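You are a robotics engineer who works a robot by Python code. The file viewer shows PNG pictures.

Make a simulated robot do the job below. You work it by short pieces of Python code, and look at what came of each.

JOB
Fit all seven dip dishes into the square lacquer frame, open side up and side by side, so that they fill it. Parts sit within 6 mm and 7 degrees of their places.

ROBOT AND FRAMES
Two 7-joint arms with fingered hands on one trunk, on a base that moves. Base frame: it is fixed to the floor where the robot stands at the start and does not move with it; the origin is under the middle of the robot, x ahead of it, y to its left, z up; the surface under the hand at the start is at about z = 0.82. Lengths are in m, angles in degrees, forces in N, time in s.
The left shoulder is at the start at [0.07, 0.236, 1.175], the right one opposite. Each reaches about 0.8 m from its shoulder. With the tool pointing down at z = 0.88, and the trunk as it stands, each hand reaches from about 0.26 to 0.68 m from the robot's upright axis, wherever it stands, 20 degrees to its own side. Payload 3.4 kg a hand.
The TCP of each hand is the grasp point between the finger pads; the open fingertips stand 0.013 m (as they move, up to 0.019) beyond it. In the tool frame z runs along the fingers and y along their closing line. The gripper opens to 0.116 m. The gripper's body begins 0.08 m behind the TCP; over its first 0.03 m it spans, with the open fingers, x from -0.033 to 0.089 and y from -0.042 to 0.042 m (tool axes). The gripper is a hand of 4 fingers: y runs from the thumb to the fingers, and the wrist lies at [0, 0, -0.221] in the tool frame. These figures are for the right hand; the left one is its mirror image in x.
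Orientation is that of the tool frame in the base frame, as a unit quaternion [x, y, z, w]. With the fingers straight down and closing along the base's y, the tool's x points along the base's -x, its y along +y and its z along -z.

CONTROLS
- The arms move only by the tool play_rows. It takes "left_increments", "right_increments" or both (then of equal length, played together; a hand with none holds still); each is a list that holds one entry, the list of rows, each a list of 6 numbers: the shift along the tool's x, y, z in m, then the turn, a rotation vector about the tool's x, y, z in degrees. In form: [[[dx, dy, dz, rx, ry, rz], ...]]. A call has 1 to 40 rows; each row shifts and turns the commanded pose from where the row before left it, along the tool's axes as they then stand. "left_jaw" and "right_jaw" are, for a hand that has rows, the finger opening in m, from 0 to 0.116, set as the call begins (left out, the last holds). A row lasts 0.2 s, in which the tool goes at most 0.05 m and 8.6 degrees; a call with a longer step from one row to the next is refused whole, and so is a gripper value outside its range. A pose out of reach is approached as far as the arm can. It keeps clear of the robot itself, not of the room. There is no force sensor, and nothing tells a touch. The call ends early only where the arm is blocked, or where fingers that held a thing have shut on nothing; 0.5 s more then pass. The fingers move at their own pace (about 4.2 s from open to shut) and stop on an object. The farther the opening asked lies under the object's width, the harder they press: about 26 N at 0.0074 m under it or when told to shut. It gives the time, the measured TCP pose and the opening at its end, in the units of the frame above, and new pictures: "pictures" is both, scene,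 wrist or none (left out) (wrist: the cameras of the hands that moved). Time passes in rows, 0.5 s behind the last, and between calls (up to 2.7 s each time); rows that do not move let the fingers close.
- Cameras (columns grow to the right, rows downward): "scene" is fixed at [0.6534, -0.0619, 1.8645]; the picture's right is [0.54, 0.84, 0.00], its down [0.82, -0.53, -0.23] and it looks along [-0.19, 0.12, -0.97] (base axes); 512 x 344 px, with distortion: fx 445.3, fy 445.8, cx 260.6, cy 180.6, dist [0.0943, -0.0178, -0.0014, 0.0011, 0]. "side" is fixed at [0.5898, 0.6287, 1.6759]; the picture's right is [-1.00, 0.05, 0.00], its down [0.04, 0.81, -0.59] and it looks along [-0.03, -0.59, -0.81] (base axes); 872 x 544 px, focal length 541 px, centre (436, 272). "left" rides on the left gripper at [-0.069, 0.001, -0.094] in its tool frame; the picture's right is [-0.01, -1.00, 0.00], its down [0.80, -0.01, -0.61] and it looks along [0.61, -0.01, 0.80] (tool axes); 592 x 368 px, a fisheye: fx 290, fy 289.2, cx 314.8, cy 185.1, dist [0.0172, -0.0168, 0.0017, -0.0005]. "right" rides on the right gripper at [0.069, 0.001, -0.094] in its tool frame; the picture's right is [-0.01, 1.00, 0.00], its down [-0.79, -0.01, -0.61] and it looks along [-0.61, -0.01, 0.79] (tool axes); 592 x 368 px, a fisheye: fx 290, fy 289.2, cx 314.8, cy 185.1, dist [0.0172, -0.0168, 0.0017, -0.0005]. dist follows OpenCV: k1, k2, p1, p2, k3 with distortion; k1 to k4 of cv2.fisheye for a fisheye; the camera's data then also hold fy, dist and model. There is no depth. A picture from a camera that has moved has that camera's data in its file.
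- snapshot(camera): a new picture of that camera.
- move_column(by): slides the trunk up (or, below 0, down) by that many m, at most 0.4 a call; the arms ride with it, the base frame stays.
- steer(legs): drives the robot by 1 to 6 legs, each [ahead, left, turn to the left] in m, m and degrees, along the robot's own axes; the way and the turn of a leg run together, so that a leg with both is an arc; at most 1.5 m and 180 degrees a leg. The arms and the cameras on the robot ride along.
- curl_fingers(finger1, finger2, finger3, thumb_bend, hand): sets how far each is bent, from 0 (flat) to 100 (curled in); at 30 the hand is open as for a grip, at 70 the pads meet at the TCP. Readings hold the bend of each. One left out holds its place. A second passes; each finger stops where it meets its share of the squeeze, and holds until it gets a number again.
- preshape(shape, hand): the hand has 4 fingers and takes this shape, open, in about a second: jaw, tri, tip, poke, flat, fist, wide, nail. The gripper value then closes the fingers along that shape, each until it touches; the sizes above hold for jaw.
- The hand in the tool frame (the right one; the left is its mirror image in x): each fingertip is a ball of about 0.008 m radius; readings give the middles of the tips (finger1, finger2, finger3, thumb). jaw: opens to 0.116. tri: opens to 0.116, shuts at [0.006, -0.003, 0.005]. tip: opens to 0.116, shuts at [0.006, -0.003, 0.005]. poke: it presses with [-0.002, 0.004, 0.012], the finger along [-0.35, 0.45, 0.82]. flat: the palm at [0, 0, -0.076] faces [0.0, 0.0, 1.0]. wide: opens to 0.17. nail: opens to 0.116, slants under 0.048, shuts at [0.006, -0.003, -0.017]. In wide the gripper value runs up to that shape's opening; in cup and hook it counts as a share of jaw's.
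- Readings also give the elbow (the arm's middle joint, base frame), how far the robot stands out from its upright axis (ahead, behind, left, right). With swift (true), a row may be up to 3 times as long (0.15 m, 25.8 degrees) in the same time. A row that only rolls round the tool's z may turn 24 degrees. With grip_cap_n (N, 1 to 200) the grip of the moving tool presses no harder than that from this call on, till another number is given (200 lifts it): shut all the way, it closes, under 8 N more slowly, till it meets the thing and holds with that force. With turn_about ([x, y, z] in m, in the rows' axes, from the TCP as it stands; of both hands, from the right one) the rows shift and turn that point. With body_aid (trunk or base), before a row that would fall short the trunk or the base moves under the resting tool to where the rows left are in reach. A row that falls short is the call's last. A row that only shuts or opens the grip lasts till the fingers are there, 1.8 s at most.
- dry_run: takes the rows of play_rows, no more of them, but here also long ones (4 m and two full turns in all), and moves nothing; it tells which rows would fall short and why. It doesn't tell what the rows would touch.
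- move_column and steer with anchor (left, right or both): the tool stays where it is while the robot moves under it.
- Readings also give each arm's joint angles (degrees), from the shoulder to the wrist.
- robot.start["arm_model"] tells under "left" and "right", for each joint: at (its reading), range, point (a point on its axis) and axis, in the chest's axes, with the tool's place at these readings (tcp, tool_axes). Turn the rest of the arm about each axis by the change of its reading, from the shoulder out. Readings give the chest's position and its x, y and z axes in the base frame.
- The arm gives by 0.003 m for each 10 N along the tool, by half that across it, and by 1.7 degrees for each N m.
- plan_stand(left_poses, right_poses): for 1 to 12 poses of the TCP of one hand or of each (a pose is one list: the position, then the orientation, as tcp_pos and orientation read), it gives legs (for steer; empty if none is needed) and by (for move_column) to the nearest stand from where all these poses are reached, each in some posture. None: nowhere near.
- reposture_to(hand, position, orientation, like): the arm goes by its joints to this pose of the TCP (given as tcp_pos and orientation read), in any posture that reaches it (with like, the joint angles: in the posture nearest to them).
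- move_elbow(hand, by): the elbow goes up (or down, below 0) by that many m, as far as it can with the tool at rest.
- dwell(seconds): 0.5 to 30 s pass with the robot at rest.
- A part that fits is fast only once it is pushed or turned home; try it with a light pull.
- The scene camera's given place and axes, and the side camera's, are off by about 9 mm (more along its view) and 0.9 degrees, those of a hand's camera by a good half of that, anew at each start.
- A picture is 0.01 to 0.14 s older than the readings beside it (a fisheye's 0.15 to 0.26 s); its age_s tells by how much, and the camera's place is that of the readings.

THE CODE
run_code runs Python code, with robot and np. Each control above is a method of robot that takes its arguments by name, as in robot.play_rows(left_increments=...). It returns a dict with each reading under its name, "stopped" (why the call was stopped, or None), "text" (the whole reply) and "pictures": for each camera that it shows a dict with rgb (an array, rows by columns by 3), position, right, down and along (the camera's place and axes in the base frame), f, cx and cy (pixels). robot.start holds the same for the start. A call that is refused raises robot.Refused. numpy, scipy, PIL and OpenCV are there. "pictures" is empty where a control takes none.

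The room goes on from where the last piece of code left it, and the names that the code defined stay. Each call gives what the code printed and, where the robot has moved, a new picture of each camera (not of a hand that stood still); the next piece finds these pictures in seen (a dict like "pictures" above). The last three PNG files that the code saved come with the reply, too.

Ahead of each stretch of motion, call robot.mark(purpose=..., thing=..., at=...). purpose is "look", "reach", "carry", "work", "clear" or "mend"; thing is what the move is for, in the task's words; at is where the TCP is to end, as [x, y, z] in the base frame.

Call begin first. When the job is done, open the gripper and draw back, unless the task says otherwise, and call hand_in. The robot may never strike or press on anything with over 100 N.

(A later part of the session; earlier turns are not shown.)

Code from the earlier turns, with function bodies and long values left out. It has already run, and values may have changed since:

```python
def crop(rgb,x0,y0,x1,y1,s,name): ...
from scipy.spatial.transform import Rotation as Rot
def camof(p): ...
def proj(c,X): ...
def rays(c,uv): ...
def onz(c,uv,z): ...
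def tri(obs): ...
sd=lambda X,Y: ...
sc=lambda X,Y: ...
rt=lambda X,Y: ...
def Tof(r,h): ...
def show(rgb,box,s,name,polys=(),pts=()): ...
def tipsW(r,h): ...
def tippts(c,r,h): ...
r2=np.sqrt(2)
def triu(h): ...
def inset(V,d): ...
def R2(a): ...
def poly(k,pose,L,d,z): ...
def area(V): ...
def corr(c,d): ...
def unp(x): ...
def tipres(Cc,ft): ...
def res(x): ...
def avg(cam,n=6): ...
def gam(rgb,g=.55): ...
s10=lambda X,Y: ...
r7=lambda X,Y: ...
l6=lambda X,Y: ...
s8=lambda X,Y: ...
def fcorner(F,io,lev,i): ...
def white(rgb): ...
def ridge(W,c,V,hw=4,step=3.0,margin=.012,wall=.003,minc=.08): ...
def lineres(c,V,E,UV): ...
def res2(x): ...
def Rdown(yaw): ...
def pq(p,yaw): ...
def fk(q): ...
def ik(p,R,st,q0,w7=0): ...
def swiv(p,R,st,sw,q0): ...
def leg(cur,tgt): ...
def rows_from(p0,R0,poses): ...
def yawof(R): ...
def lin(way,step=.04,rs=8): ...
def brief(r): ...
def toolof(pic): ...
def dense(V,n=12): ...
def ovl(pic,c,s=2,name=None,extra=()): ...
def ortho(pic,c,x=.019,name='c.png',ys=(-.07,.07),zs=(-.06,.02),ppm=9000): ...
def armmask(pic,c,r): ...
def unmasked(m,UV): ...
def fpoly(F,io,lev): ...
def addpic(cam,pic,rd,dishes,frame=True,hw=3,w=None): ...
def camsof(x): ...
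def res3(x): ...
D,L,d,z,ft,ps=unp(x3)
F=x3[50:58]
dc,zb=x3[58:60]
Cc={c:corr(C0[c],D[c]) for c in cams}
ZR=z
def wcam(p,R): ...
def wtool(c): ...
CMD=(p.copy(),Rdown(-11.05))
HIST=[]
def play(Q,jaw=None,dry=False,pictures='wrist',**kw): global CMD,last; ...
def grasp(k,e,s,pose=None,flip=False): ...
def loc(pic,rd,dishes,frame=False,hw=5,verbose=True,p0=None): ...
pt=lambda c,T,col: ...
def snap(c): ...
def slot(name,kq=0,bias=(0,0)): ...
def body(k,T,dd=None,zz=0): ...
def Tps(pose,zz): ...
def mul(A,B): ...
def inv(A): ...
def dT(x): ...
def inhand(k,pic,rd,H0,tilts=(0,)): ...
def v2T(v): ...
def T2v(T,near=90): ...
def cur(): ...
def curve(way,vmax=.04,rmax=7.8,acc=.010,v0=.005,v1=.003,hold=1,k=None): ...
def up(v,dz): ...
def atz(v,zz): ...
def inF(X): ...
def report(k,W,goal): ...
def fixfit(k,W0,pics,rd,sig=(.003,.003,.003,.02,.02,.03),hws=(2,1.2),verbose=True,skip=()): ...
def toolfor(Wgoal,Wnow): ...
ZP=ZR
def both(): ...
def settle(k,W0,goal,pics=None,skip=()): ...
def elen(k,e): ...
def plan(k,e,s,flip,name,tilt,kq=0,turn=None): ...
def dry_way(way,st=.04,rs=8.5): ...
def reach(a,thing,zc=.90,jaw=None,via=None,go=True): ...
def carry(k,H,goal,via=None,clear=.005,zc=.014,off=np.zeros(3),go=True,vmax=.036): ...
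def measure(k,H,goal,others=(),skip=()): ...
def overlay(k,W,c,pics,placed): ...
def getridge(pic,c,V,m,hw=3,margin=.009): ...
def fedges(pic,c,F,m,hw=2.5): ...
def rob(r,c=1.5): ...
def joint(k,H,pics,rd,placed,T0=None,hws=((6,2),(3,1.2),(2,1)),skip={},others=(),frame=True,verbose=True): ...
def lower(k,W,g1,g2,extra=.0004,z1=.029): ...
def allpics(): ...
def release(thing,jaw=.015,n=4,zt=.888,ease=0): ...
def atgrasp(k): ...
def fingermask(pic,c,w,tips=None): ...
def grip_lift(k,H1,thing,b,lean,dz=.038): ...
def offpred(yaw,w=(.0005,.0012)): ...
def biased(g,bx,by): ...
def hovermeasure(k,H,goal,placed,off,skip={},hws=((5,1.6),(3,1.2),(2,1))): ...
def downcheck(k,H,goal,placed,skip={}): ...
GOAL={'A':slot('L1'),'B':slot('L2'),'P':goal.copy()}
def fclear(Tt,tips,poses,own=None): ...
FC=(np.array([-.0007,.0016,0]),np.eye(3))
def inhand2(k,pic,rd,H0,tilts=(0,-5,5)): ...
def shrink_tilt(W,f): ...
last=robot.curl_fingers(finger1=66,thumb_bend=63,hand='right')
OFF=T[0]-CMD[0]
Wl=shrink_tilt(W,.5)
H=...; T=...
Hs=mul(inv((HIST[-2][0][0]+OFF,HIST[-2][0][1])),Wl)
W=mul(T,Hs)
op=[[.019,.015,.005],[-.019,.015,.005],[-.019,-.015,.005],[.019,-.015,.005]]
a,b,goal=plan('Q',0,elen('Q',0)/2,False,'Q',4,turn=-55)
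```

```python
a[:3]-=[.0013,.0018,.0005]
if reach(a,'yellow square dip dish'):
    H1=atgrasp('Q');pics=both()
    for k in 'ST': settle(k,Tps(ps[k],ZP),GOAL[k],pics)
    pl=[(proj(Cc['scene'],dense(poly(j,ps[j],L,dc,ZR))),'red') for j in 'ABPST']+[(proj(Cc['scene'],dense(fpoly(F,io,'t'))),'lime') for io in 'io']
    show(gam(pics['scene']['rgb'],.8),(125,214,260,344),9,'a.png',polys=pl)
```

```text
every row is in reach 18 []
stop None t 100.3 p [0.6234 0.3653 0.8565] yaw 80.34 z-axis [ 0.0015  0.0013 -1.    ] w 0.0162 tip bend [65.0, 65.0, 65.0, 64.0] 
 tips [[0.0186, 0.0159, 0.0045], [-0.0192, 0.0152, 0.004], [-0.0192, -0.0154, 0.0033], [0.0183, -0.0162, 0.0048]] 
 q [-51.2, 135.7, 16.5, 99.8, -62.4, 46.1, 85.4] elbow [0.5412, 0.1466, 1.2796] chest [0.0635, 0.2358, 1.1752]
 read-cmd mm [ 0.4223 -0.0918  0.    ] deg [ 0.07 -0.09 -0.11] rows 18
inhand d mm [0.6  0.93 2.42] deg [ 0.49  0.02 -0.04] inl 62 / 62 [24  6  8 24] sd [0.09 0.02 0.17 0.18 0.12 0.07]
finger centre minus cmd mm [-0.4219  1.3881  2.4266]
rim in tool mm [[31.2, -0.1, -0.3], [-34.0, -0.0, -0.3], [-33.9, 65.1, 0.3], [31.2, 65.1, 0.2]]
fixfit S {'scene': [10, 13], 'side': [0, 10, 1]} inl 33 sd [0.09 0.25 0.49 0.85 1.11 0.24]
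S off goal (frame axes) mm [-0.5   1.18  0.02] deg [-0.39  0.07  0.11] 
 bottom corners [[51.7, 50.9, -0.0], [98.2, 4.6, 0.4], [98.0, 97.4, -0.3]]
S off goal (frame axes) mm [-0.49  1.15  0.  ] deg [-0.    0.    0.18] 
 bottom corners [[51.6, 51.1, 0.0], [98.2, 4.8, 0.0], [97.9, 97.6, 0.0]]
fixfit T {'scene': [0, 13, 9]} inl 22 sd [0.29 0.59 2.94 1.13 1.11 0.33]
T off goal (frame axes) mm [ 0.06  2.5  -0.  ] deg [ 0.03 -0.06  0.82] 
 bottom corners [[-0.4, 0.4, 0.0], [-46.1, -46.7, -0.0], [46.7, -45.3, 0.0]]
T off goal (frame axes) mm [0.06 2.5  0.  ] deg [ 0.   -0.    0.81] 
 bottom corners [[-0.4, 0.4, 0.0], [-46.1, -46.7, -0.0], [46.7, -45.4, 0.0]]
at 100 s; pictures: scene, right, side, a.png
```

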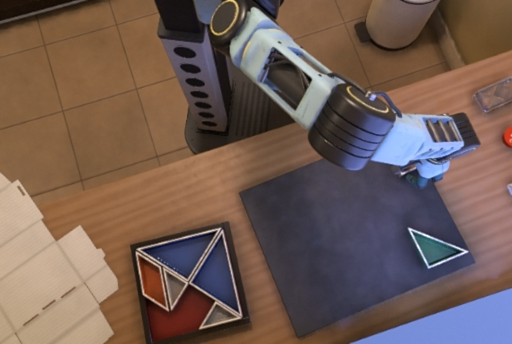

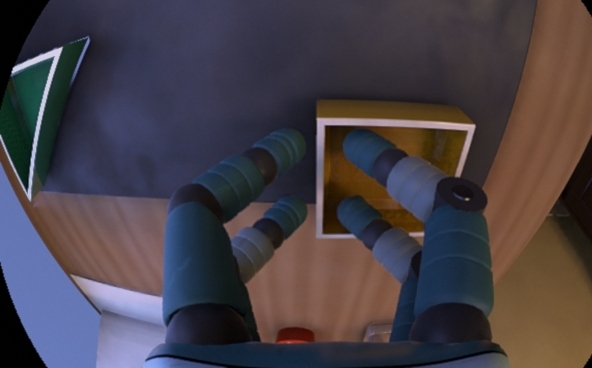

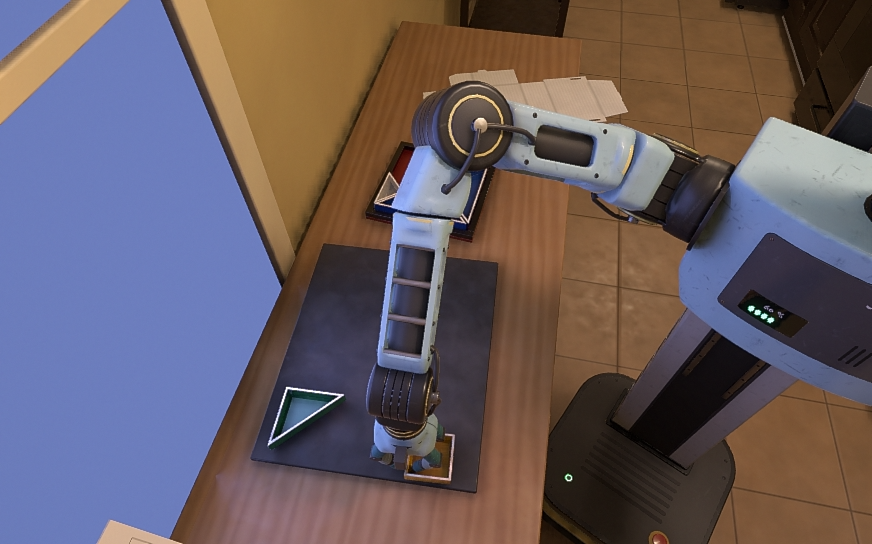

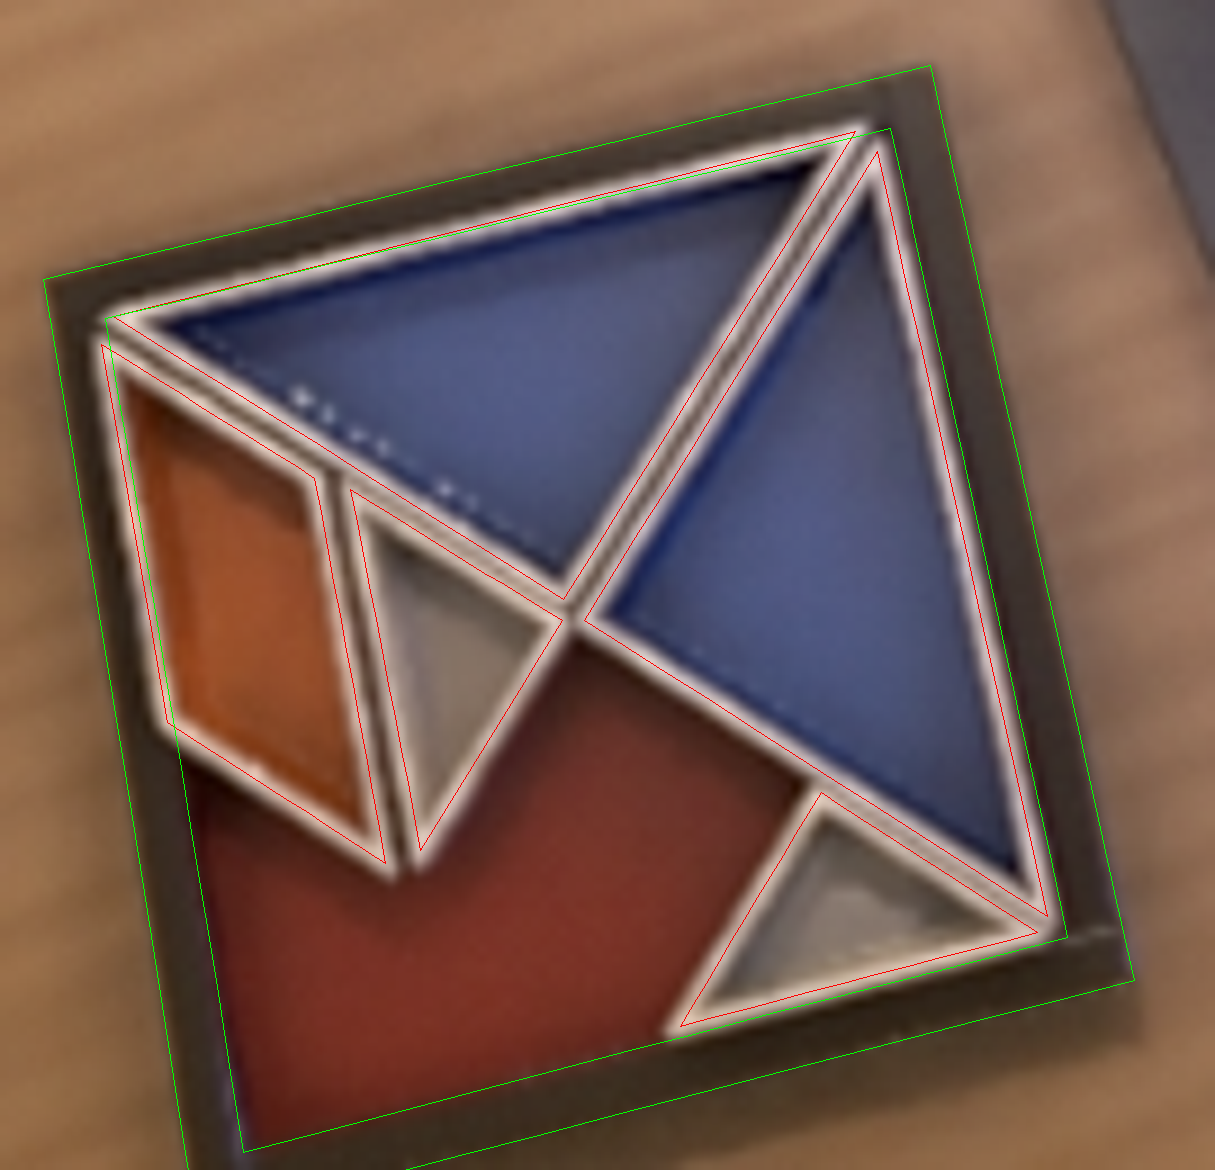

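```python
c0=cur();c0[:3]+=CMD[1]@[0,-.0014,.0015]
play([v2T(c0)]*4,jaw=0.0);H0=inhand('Q',last['pictures']['right'],last,mul(dT([0,.0015,-.0015,0,0,0]),H1));print((body('Q',H0)*1e3).round(1).tolist())
robot.mark(purpose='carry',thing='yellow square dip dish',at=[float(v) for v in b[:3]])
c0=cur();c1=up(c0,.015);c1[4]=-4;c2=up(c1,.026)
if last['right_width']<.004:
    play(curve([c0,c1,c2],vmax=.016,rmax=4,acc=.005,v0=.003,v1=.006,hold=0))
    H=inhand('Q',last['pictures']['right'],last,H0,(0,4,8,14));print((body('Q',H)*1e3).round(1).tolist())
    W=mul(CMD,H);print('wrist',Rot.from_matrix(W[1]).as_euler('ZYX',degrees=True),W[0])
```

```text
stop None t 101.7 p [0.6246 0.365  0.8545] yaw 80.34 z-axis [ 0.0015  0.0013 -1.    ] w 0.0001 tip bend [70.0, 70.0, 71.0, 71.0] 
 tips [[0.0188, 0.0084, 0.0051], [-0.0186, 0.0068, 0.0036], [-0.0194, -0.0062, 0.0045], [0.0192, -0.0065, 0.0041]] 
 q [-51.7, 135.7, 16.7, 99.3, -62.3, 46.0, 85.1] elbow [0.5398, 0.1478, 1.2775] chest [0.0634, 0.2358, 1.1752]
 read-cmd mm [ 0.2417 -0.1596 -0.5   ] deg [ 0.07 -0.09 -0.11] rows 4
inhand d mm [ 0.17  0.48 -2.13] deg [-0.77 -0.04 -0.54] inl 42 / 44 [12  1  9 22] sd [0.15 0.05 0.27 0.3  0.21 0.13]
[[31.4, 1.6, -3.9], [-33.8, 2.3, -4.0], [-33.1, 67.4, -4.3], [32.0, 66.7, -4.2]]
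stop None t 103.4 p [0.6253 0.3657 0.8954] yaw 80.42 z-axis [-0.0687  0.01   -0.9976] w 0.0008 tip bend [70.0, 70.0, 71.0, 72.0] 
 tips [[0.0188, 0.0084, 0.0051], [-0.0186, 0.0068, 0.0036], [-0.0194, -0.0062, 0.0045], [0.0192, -0.0065, 0.0041]] 
 q [-46.5, 132.3, 18.4, 98.2, -57.0, 54.4, 79.4] elbow [0.5373, 0.1271, 1.2864] chest [0.0637, 0.2358, 1.1752]
 read-cmd mm [ 0.9417  0.5404 -0.6   ] deg [-0.09 -0.01 -0.03] rows 5
inhand d mm [ 0.26  0.32 -1.08] deg [ 5.39 -0.06  0.36] inl 44 / 46 [12  2 10 22] sd [0.14 0.04 0.25 0.23 0.15 0.11]
[[31.6, 2.5, -4.8], [-33.5, 2.8, -4.9], [-33.3, 67.6, 1.0], [31.9, 67.4, 1.0]]
wrist [-9.322  -1.1162  0.0658] [0.5901 0.3718 0.9004]
at 103 s; pictures: scene, right, side
```

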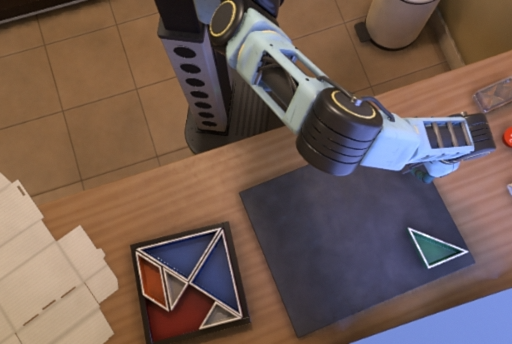

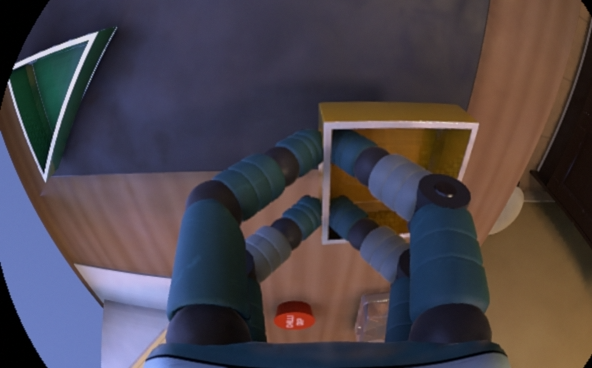

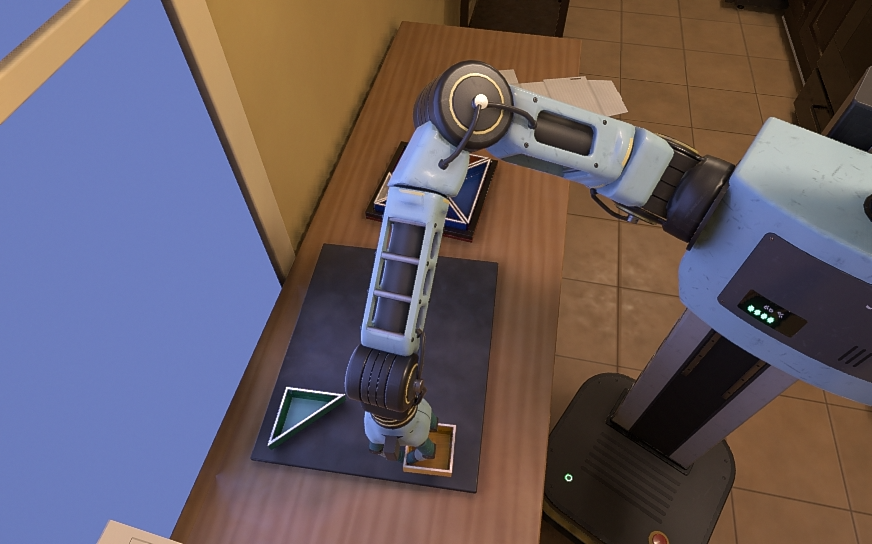

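```python
gq=biased(goal,.0005,.0013);gq[2]+=np.radians(.45)
Hc=mul(dT([0,0,0,np.radians(1),0,0]),H)
for via in(None,[.66,.02],[.70,0]):
    if carry('Q',Hc,gq,via=via,off=offpred(25,(.0018,.0008)),vmax=.04):
        T,H,W=hovermeasure('Q',H,gq,'ABPST',offpred(25,(.0018,.0008)));break
```

```text
every row is in reach [ 0.6175 -0.2471  0.8864 25.3245 -6.1159  0.0703] [0.012, 0.012, 0.013, 0.013, 0.013, 0.014, 0.014, 0.015, 0.015, 0.015, 0.015, 0.015, 0.015, 0.015, 0.014, 0.013, 0.012, 0.01, 0.008, 0.005, 0.005, 0.005]
stop None t 107.9 p [ 0.6202 -0.2468  0.885 ] yaw 25.46 z-axis [-0.0467  0.098  -0.9941] w 0.0 tip bend [70.0, 70.0, 71.0, 72.0] 
 tips [[0.0188, 0.0084, 0.0051], [-0.0186, 0.0068, 0.0036], [-0.0194, -0.0062, 0.0045], [0.0192, -0.0065, 0.0041]] 
 q [46.6, 120.2, -113.5, 58.2, -27.1, 63.8, 26.8] elbow [0.4179, -0.0983, 1.2459] chest [0.0638, 0.2337, 1.1761]
 read-cmd mm [ 2.6524  0.327  -1.3564] deg [ 0.13 -0.01  0.13] rows 22
inhand d mm [-0.62  0.5   0.68] deg [ 1.64 -0.46 -0.42] inl 45 / 48 [12  3 10 23] sd [0.29 0.09 0.45 0.37 0.28 0.2 ]
joint tool-read mm [-1.71  0.49  1.88] deg [0.09 0.12 0.26] sd [0.07 0.06 0.16]
   {'held': {0: (12, -0.2), 1: (3, 1.4), 2: (10, -0.1), 3: (23, 0.2)}, 'A': {1: (14, -0.1), 2: (24, 0.1)}, 'B': {0: (24, 0.4), 1: (11, 0.1), 2: (8, -1.4)}, 'P': {1: (13, -0.1), 2: (12, 0.7)}, 'T': {0: (15, -0.4), 1: (16, 0.9), 2: (6, -0.4)}, 'ot': {0: (6, 0.7), 3: (5, 0.4)}, 'scene': {1: (9, 1.2), 2: (10, -1.8)}, 'side': {1: (5, 0.1), 2: (10, -0.1), 3: (5, 0.2)}}
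Q off goal (frame axes) mm [-1.58  2.   31.7 ] deg [ 0.07 -0.76  0.69] 
 bottom corners [[50.2, -44.4, 31.4], [97.1, 4.4, 32.3], [48.3, 51.3, 32.0], [1.4, 2.5, 31.1]]
vision-cmd [0.9405 0.8138 0.5263]
at 108 s; pictures: scene, right, side, a.png, b.png
```

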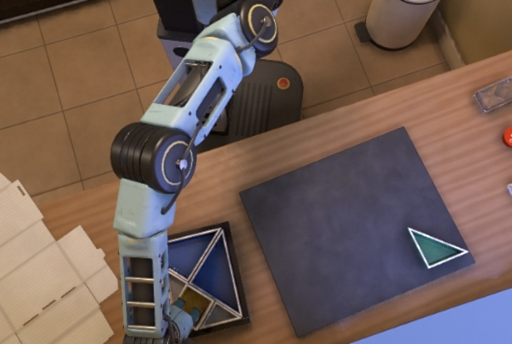

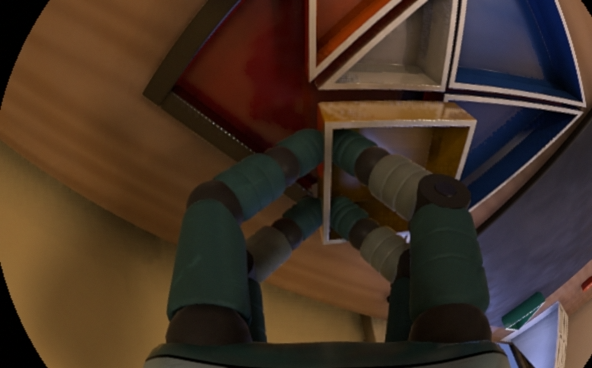

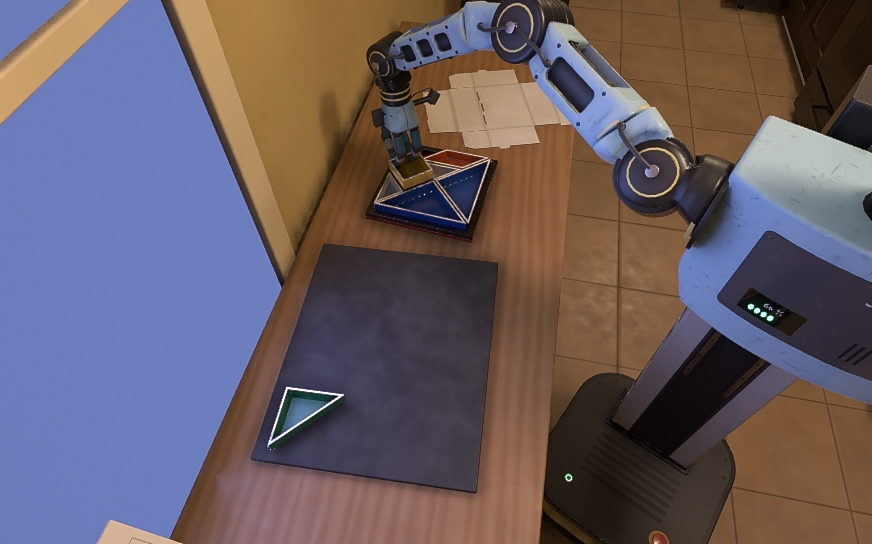

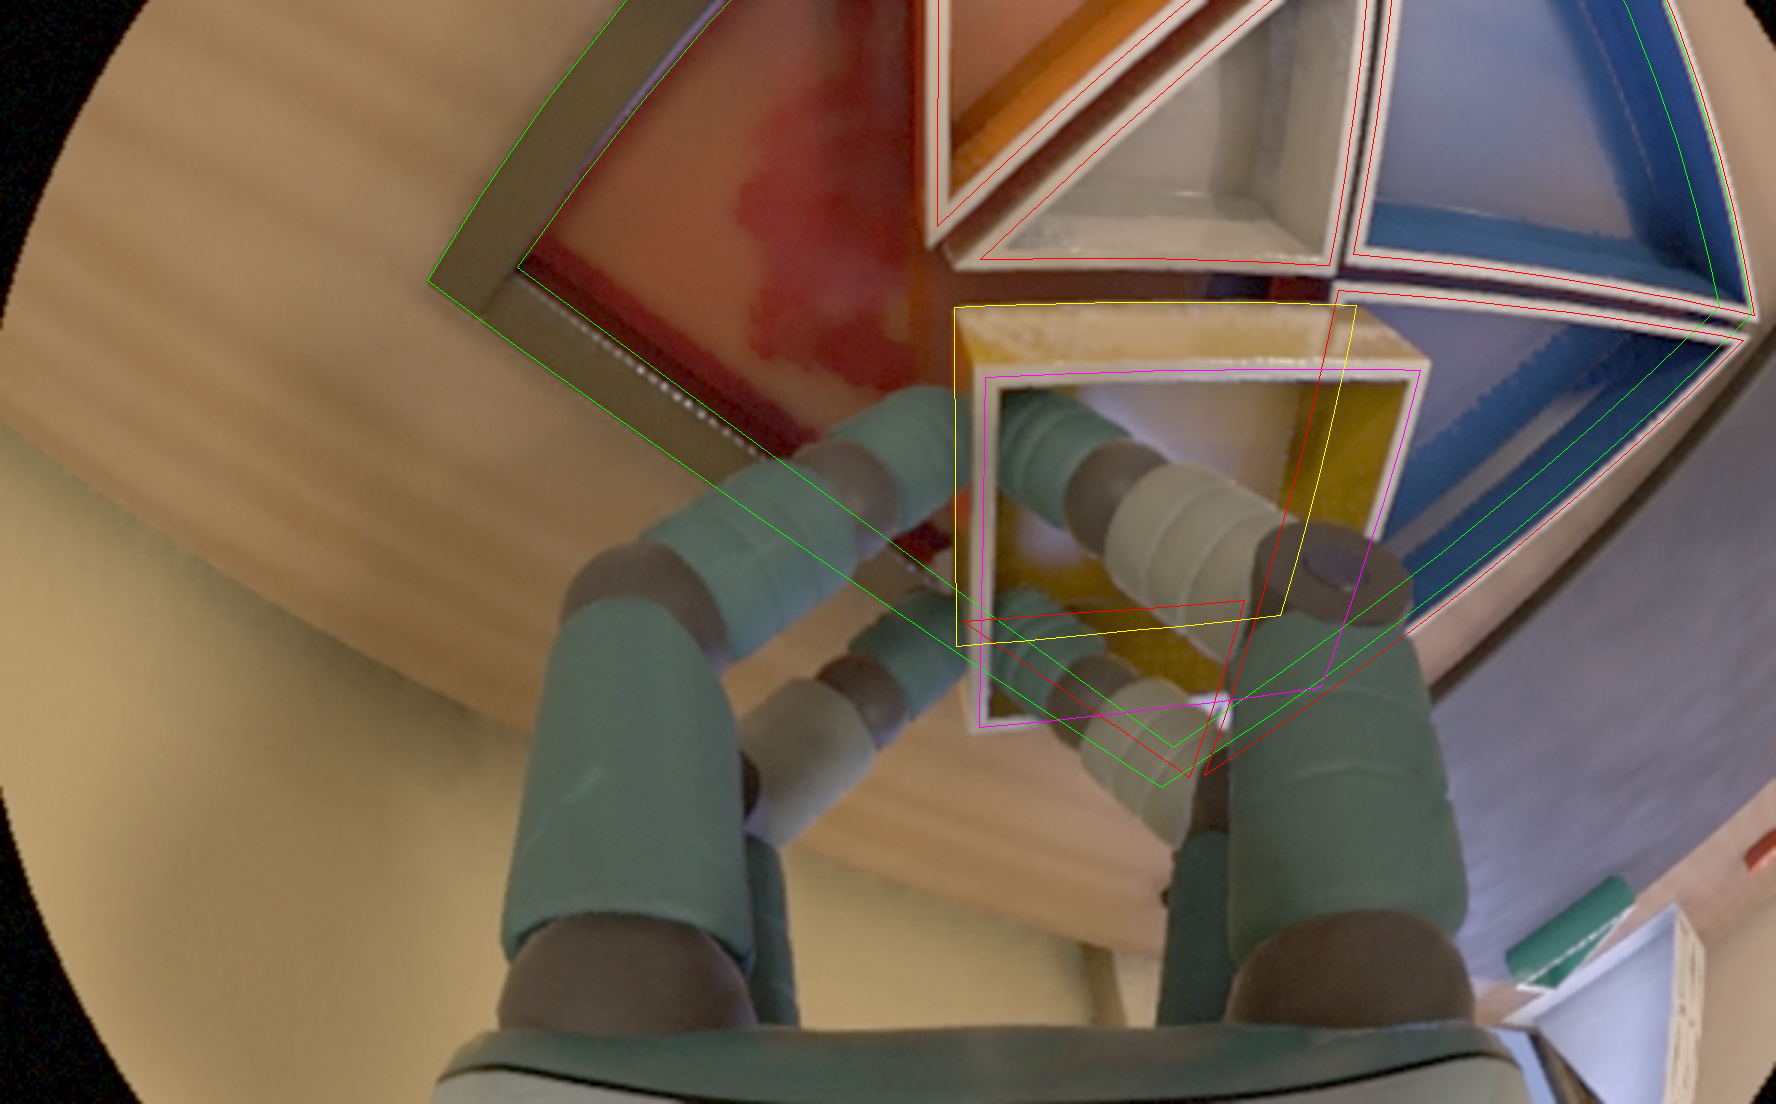

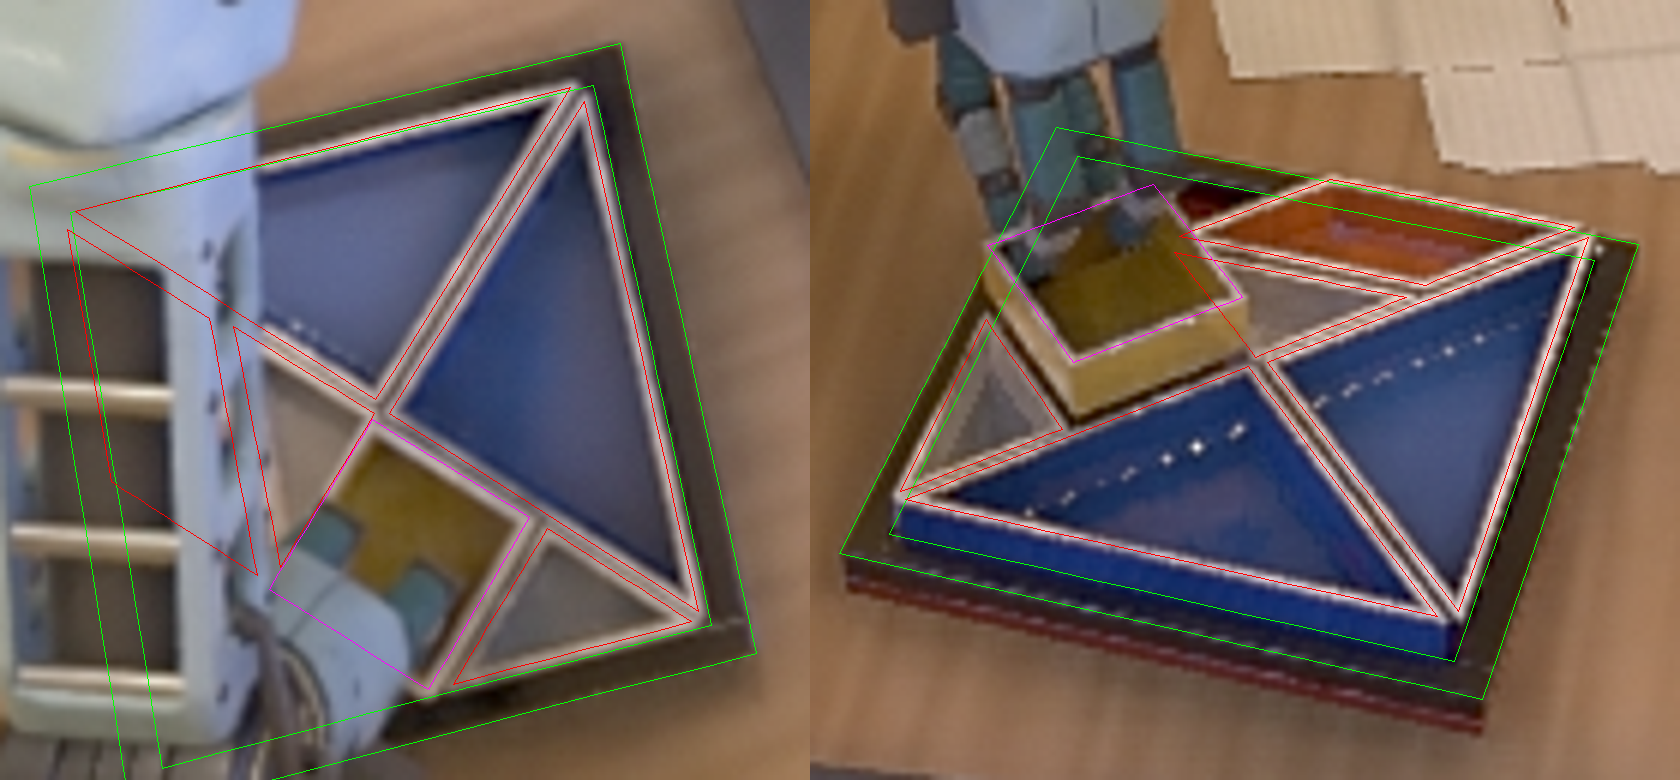

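```python
OFF=T[0]-CMD[0];Wl=shrink_tilt(W,.7)
if lower('Q',Wl,biased(gq,.0005,-.0005),biased(gq,-.0003,.0003),extra=0.0): T,H,W=downcheck('Q',H,gq,'ABPST')
show(gam(last['pictures']['right']['rgb'],.55),(100,0,592,280),3,'a.png')
```

```text
every row is in reach 9
stop None t 109.8 p [ 0.6189 -0.249   0.8561] yaw 24.83 z-axis [-0.0542  0.0883 -0.9946] w 0.0 tip bend [70.0, 70.0, 71.0, 71.0] 
 tips [[0.0188, 0.0084, 0.0051], [-0.0186, 0.0068, 0.0036], [-0.0194, -0.0062, 0.0045], [0.0179, -0.0067, 0.004]] 
 q [50.6, 115.8, -120.1, 54.8, -24.9, 61.4, 26.0] elbow [0.4288, -0.095, 1.2272] chest [0.0636, 0.2337, 1.1761]
 read-cmd mm [1.1714 0.3264 1.5315] deg [-0.4  -0.06  0.27] rows 9
inhand d mm [ 8.64 -0.52 -8.06] deg [-0.62  0.99 -0.1 ] inl 47 / 50 [13  2 13 22] sd [0.15 0.04 0.38 0.29 0.14 0.11]
joint tool-read mm [ 0.39 -1.07 -0.87] deg [-0.28  0.14  0.27] sd [0.06 0.07 0.12]
   {'held': {0: (13, 0.2), 1: (1, -0.1), 2: (12, 0.0), 3: (22, 0.0)}, 'A': {1: (12, 0.4), 2: (18, 0.2)}, 'B': {0: (16, 0.3), 2: (3, -1.9)}, 'P': {1: (14, -0.4), 2: (12, 0.7)}, 'S': {1: (4, 0.2)}, 'T': {0: (17, -0.3), 1: (15, 1.2)}, 'ot': {0: (4, 0.2), 3: (5, 0.1)}, 'scene': {2: (7, 1.9)}}
Q off goal (frame axes) mm [-4.32 -7.9   8.15] deg [-0.08  1.18  0.26] 
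 bottom corners [[46.3, -54.7, 8.5], [93.6, -6.2, 7.2], [45.1, 41.1, 7.8], [-2.2, -7.4, 9.1]]
vision-cmd [ 1.5605 -0.7411  0.657 ]
at 110 s; pictures: scene, right, side, a.png
```

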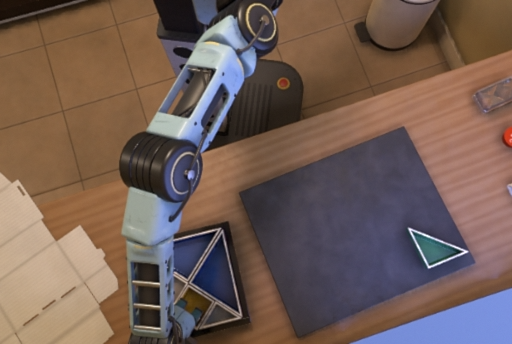

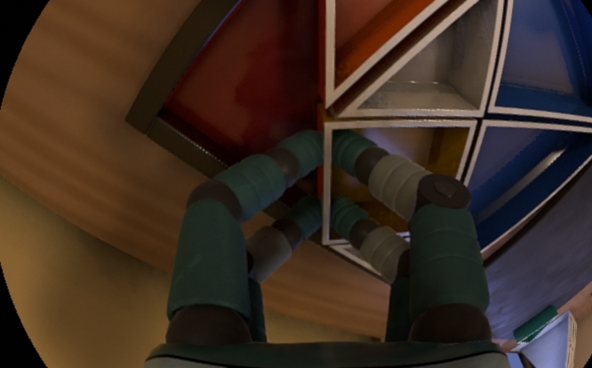

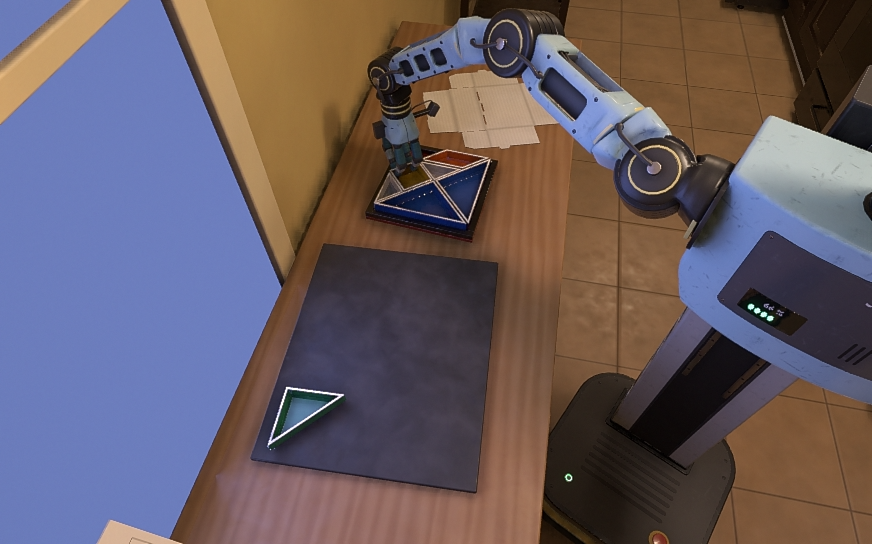

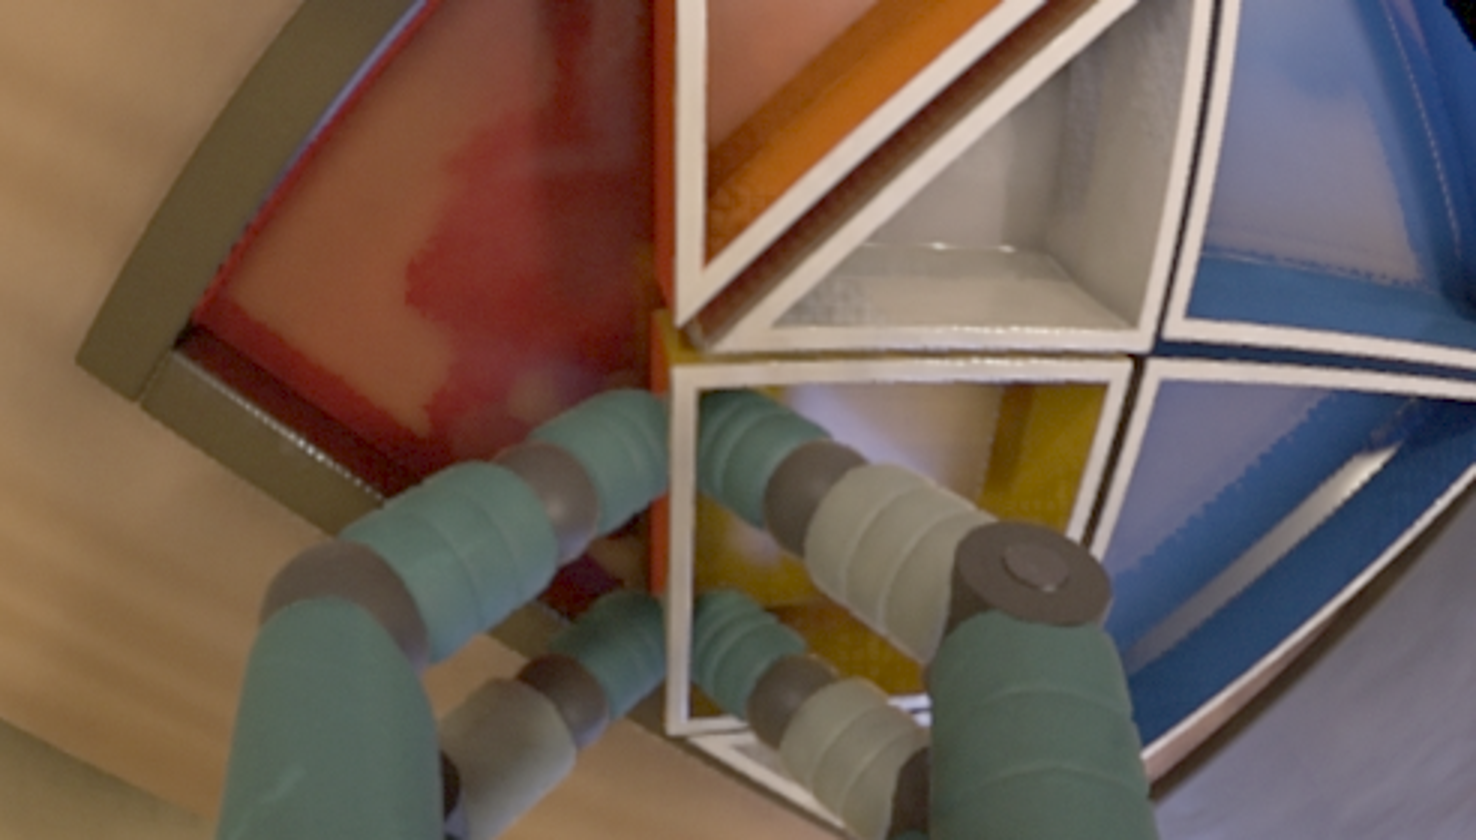

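```python
Hs=mul(inv((HIST[-2][0][0]+OFF,HIST[-2][0][1])),Wl)
pics=allpics();T,H,W=joint('Q',Hs,pics,last,'ABPST',T0=T,hws=((2,1),),skip={'scene':(0,1,2,3),'side':(0,1,2,3)});report('Q',W,goal)
V=inF(body('Q',W,d));print('Q outer face, (x-y)/sqrt2:',(V[:,0]-V[:,1])/r2)
V=inF(poly('P',ps['P'],L,d,ZR));print('P',(V[:,0]-V[:,1])/r2);V=inF(poly('A',ps['A'],L,d,ZR));print('A',(V[:,0]-V[:,1])/r2)
V=inF(poly('G',slot('G'),L,d,ZR));print('G',(V[:,0]-V[:,1])/r2,V)
overlay('Q',W,wcam(*T),pics,'ABPST')
```

```text
joint tool-read mm [ 0.44 -1.07 -0.89] deg [-0.06  0.07  0.02] sd [0.05 0.07 0.12]
   {'held': {0: (12, 0.0), 1: (1, 0.2), 2: (10, -0.0), 3: (23, 0.1)}, 'A': {0: (5, -1.3), 1: (12, 0.1), 2: (18, 0.2)}, 'B': {0: (16, 0.4), 2: (3, -1.9)}, 'P': {1: (14, -0.1), 2: (13, 0.8)}, 'S': {1: (4, 0.1)}, 'T': {0: (16, -0.2), 1: (17, 1.2), 2: (1, 0.5)}, 'ot': {0: (4, 0.3), 3: (5, 0.1)}}
Q off goal (frame axes) mm [1.36 0.18 0.22] deg [-0.3   0.24  0.53] 
 bottom corners [[51.8, -47.9, 0.5], [99.2, 0.5, 0.1], [50.9, 47.9, -0.1], [3.4, -0.4, 0.3]]
Q outer face, (x-y)/sqrt2: [70.3842 69.7532  2.0191  2.6501]
P [ 2.9419 70.2678 69.8651  2.5392]
A [  -0.8188   -1.4217 -137.1687]
G [139.3437  72.2262  72.2262] [[ 98.5309 -98.5309  27.1813]
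 [ 98.5309  -3.6123  27.1813]
 [  3.6123 -98.5309  27.1813]]
at 110 s; pictures: a.png, b.png
```

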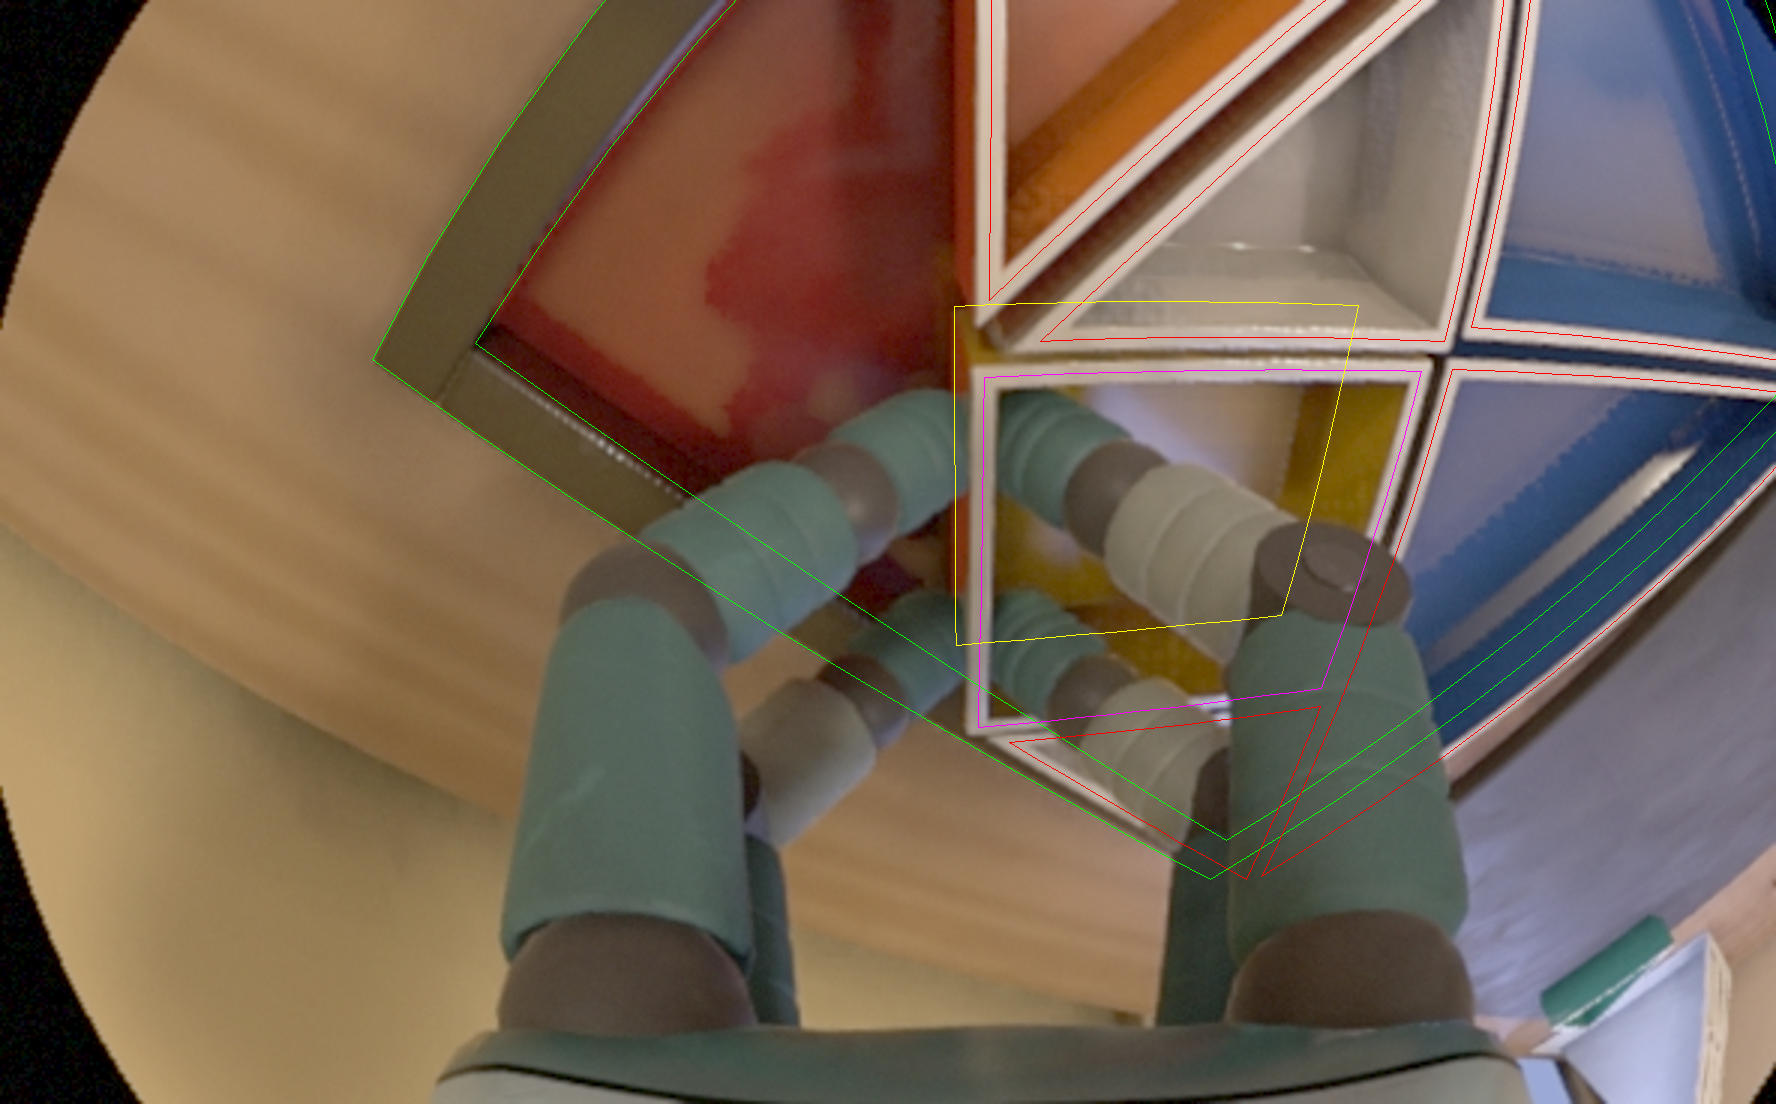

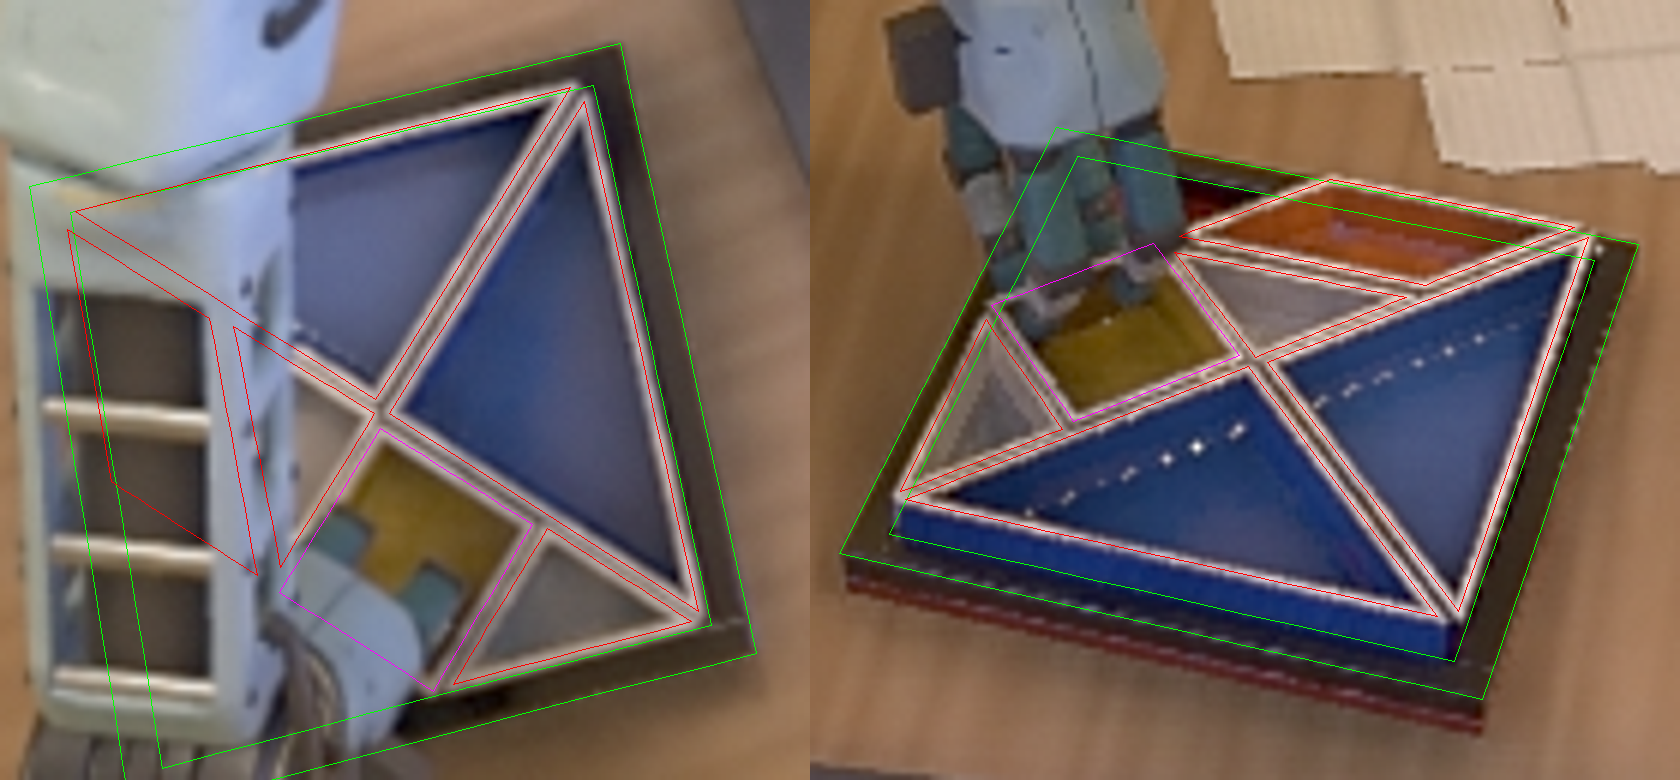

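```python
c0=cur();robot.mark(purpose='clear',thing='yellow square dip dish',at=[float(c0[0]),float(c0[1]),.888])
c2=atz(c0,.888);c2[4:]*=.7
play([v2T(c0),v2T(c0),v2T(up(c0,.0007))]+curve([up(c0,.0007),c2],v0=.003,v1=.012,acc=.006,hold=0),jaw=.013,pictures=None)
GOAL['Q']=goal.copy();settle('Q',W,goal)
a,b,goal=plan('G',2,-.0325,False,'G',5);a[2]=b[2]=.8575;print(a,b,inF(b[:3]))
op=last['right_fingertips'];print(' pick',fclear(v2T(a),op,ps),'\n place',fclear(v2T(b),op,{**ps,'G':goal}))
print(dry_way([cur(),atz(a,.9),a,atz(a,.90),atz(b,.90),b],.05,14))
for tl in(-6,-8,-10):
    bb=b.copy();bb[4]=tl;print(tl,dry_way([cur(),atz(bb,.89),bb],.02,8))
```

```text
stop None t 112.5 p [ 0.6212 -0.2496  0.8883] yaw 24.72 z-axis [-0.0369  0.0656 -0.9972] w 0.0137 tip bend [65.0, 66.0, 65.0, 65.0] 
 tips [[0.019, 0.0151, 0.0048], [-0.02, 0.0142, 0.004], [-0.0195, -0.0155, 0.0052], [0.0186, -0.0138, 0.0042]] 
 q [44.2, 121.1, -112.1, 60.5, -27.5, 61.2, 28.5] elbow [0.4168, -0.0955, 1.2528] chest [0.0637, 0.2338, 1.1761]
 read-cmd mm [ 3.4714 -0.2736  0.3   ] deg [-0.07 -0.09  0.13] rows 7
fixfit Q {'scene': [0, 0, 6], 'side': [4, 1, 7, 1]} inl 17 sd [0.58 0.32 0.28 0.67 1.26 0.75]
Q off goal (frame axes) mm [-5.4   2.21  2.87] deg [-4.83 -3.59  0.73] 
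 bottom corners [[47.5, -47.2, 5.8], [94.7, 1.4, 7.2], [46.5, 48.5, 0.2], [-0.7, -0.1, -1.1]]
Q off goal (frame axes) mm [-6.69  1.   -0.02] deg [-0.   -0.    0.11] 
 bottom corners [[43.4, -46.9, -0.0], [91.2, 1.1, -0.0], [43.2, 48.9, -0.0], [-4.6, 0.9, -0.0]]
[  0.7842   0.2604   0.8575 -10.9544   0.       0.    ] [  0.585   -0.3137   0.8575 -19.8968  -5.       0.    ] [[ 64.7303 -97.2303  25.4681]]
 pick [{'G1': 2.7, 'G2': 5.8}, {'G0': 2.9, 'G2': 4.9}, {'G2': 6.2}, {'G2': 4.5}] 
 place [{'G1': 4.0, 'G2': 6.2, 'P1': 8.4}, {'G0': 3.0, 'G2': 5.2}, {'G2': 5.7}, {'G2': 4.1}]
(27, 'every row is in reach')
-6 (8, 'every row is in reach')
-8 (8, 'every row is in reach')
-10 (8, 'every row is in reach')
at 112 s; pictures: scene, right, side
```

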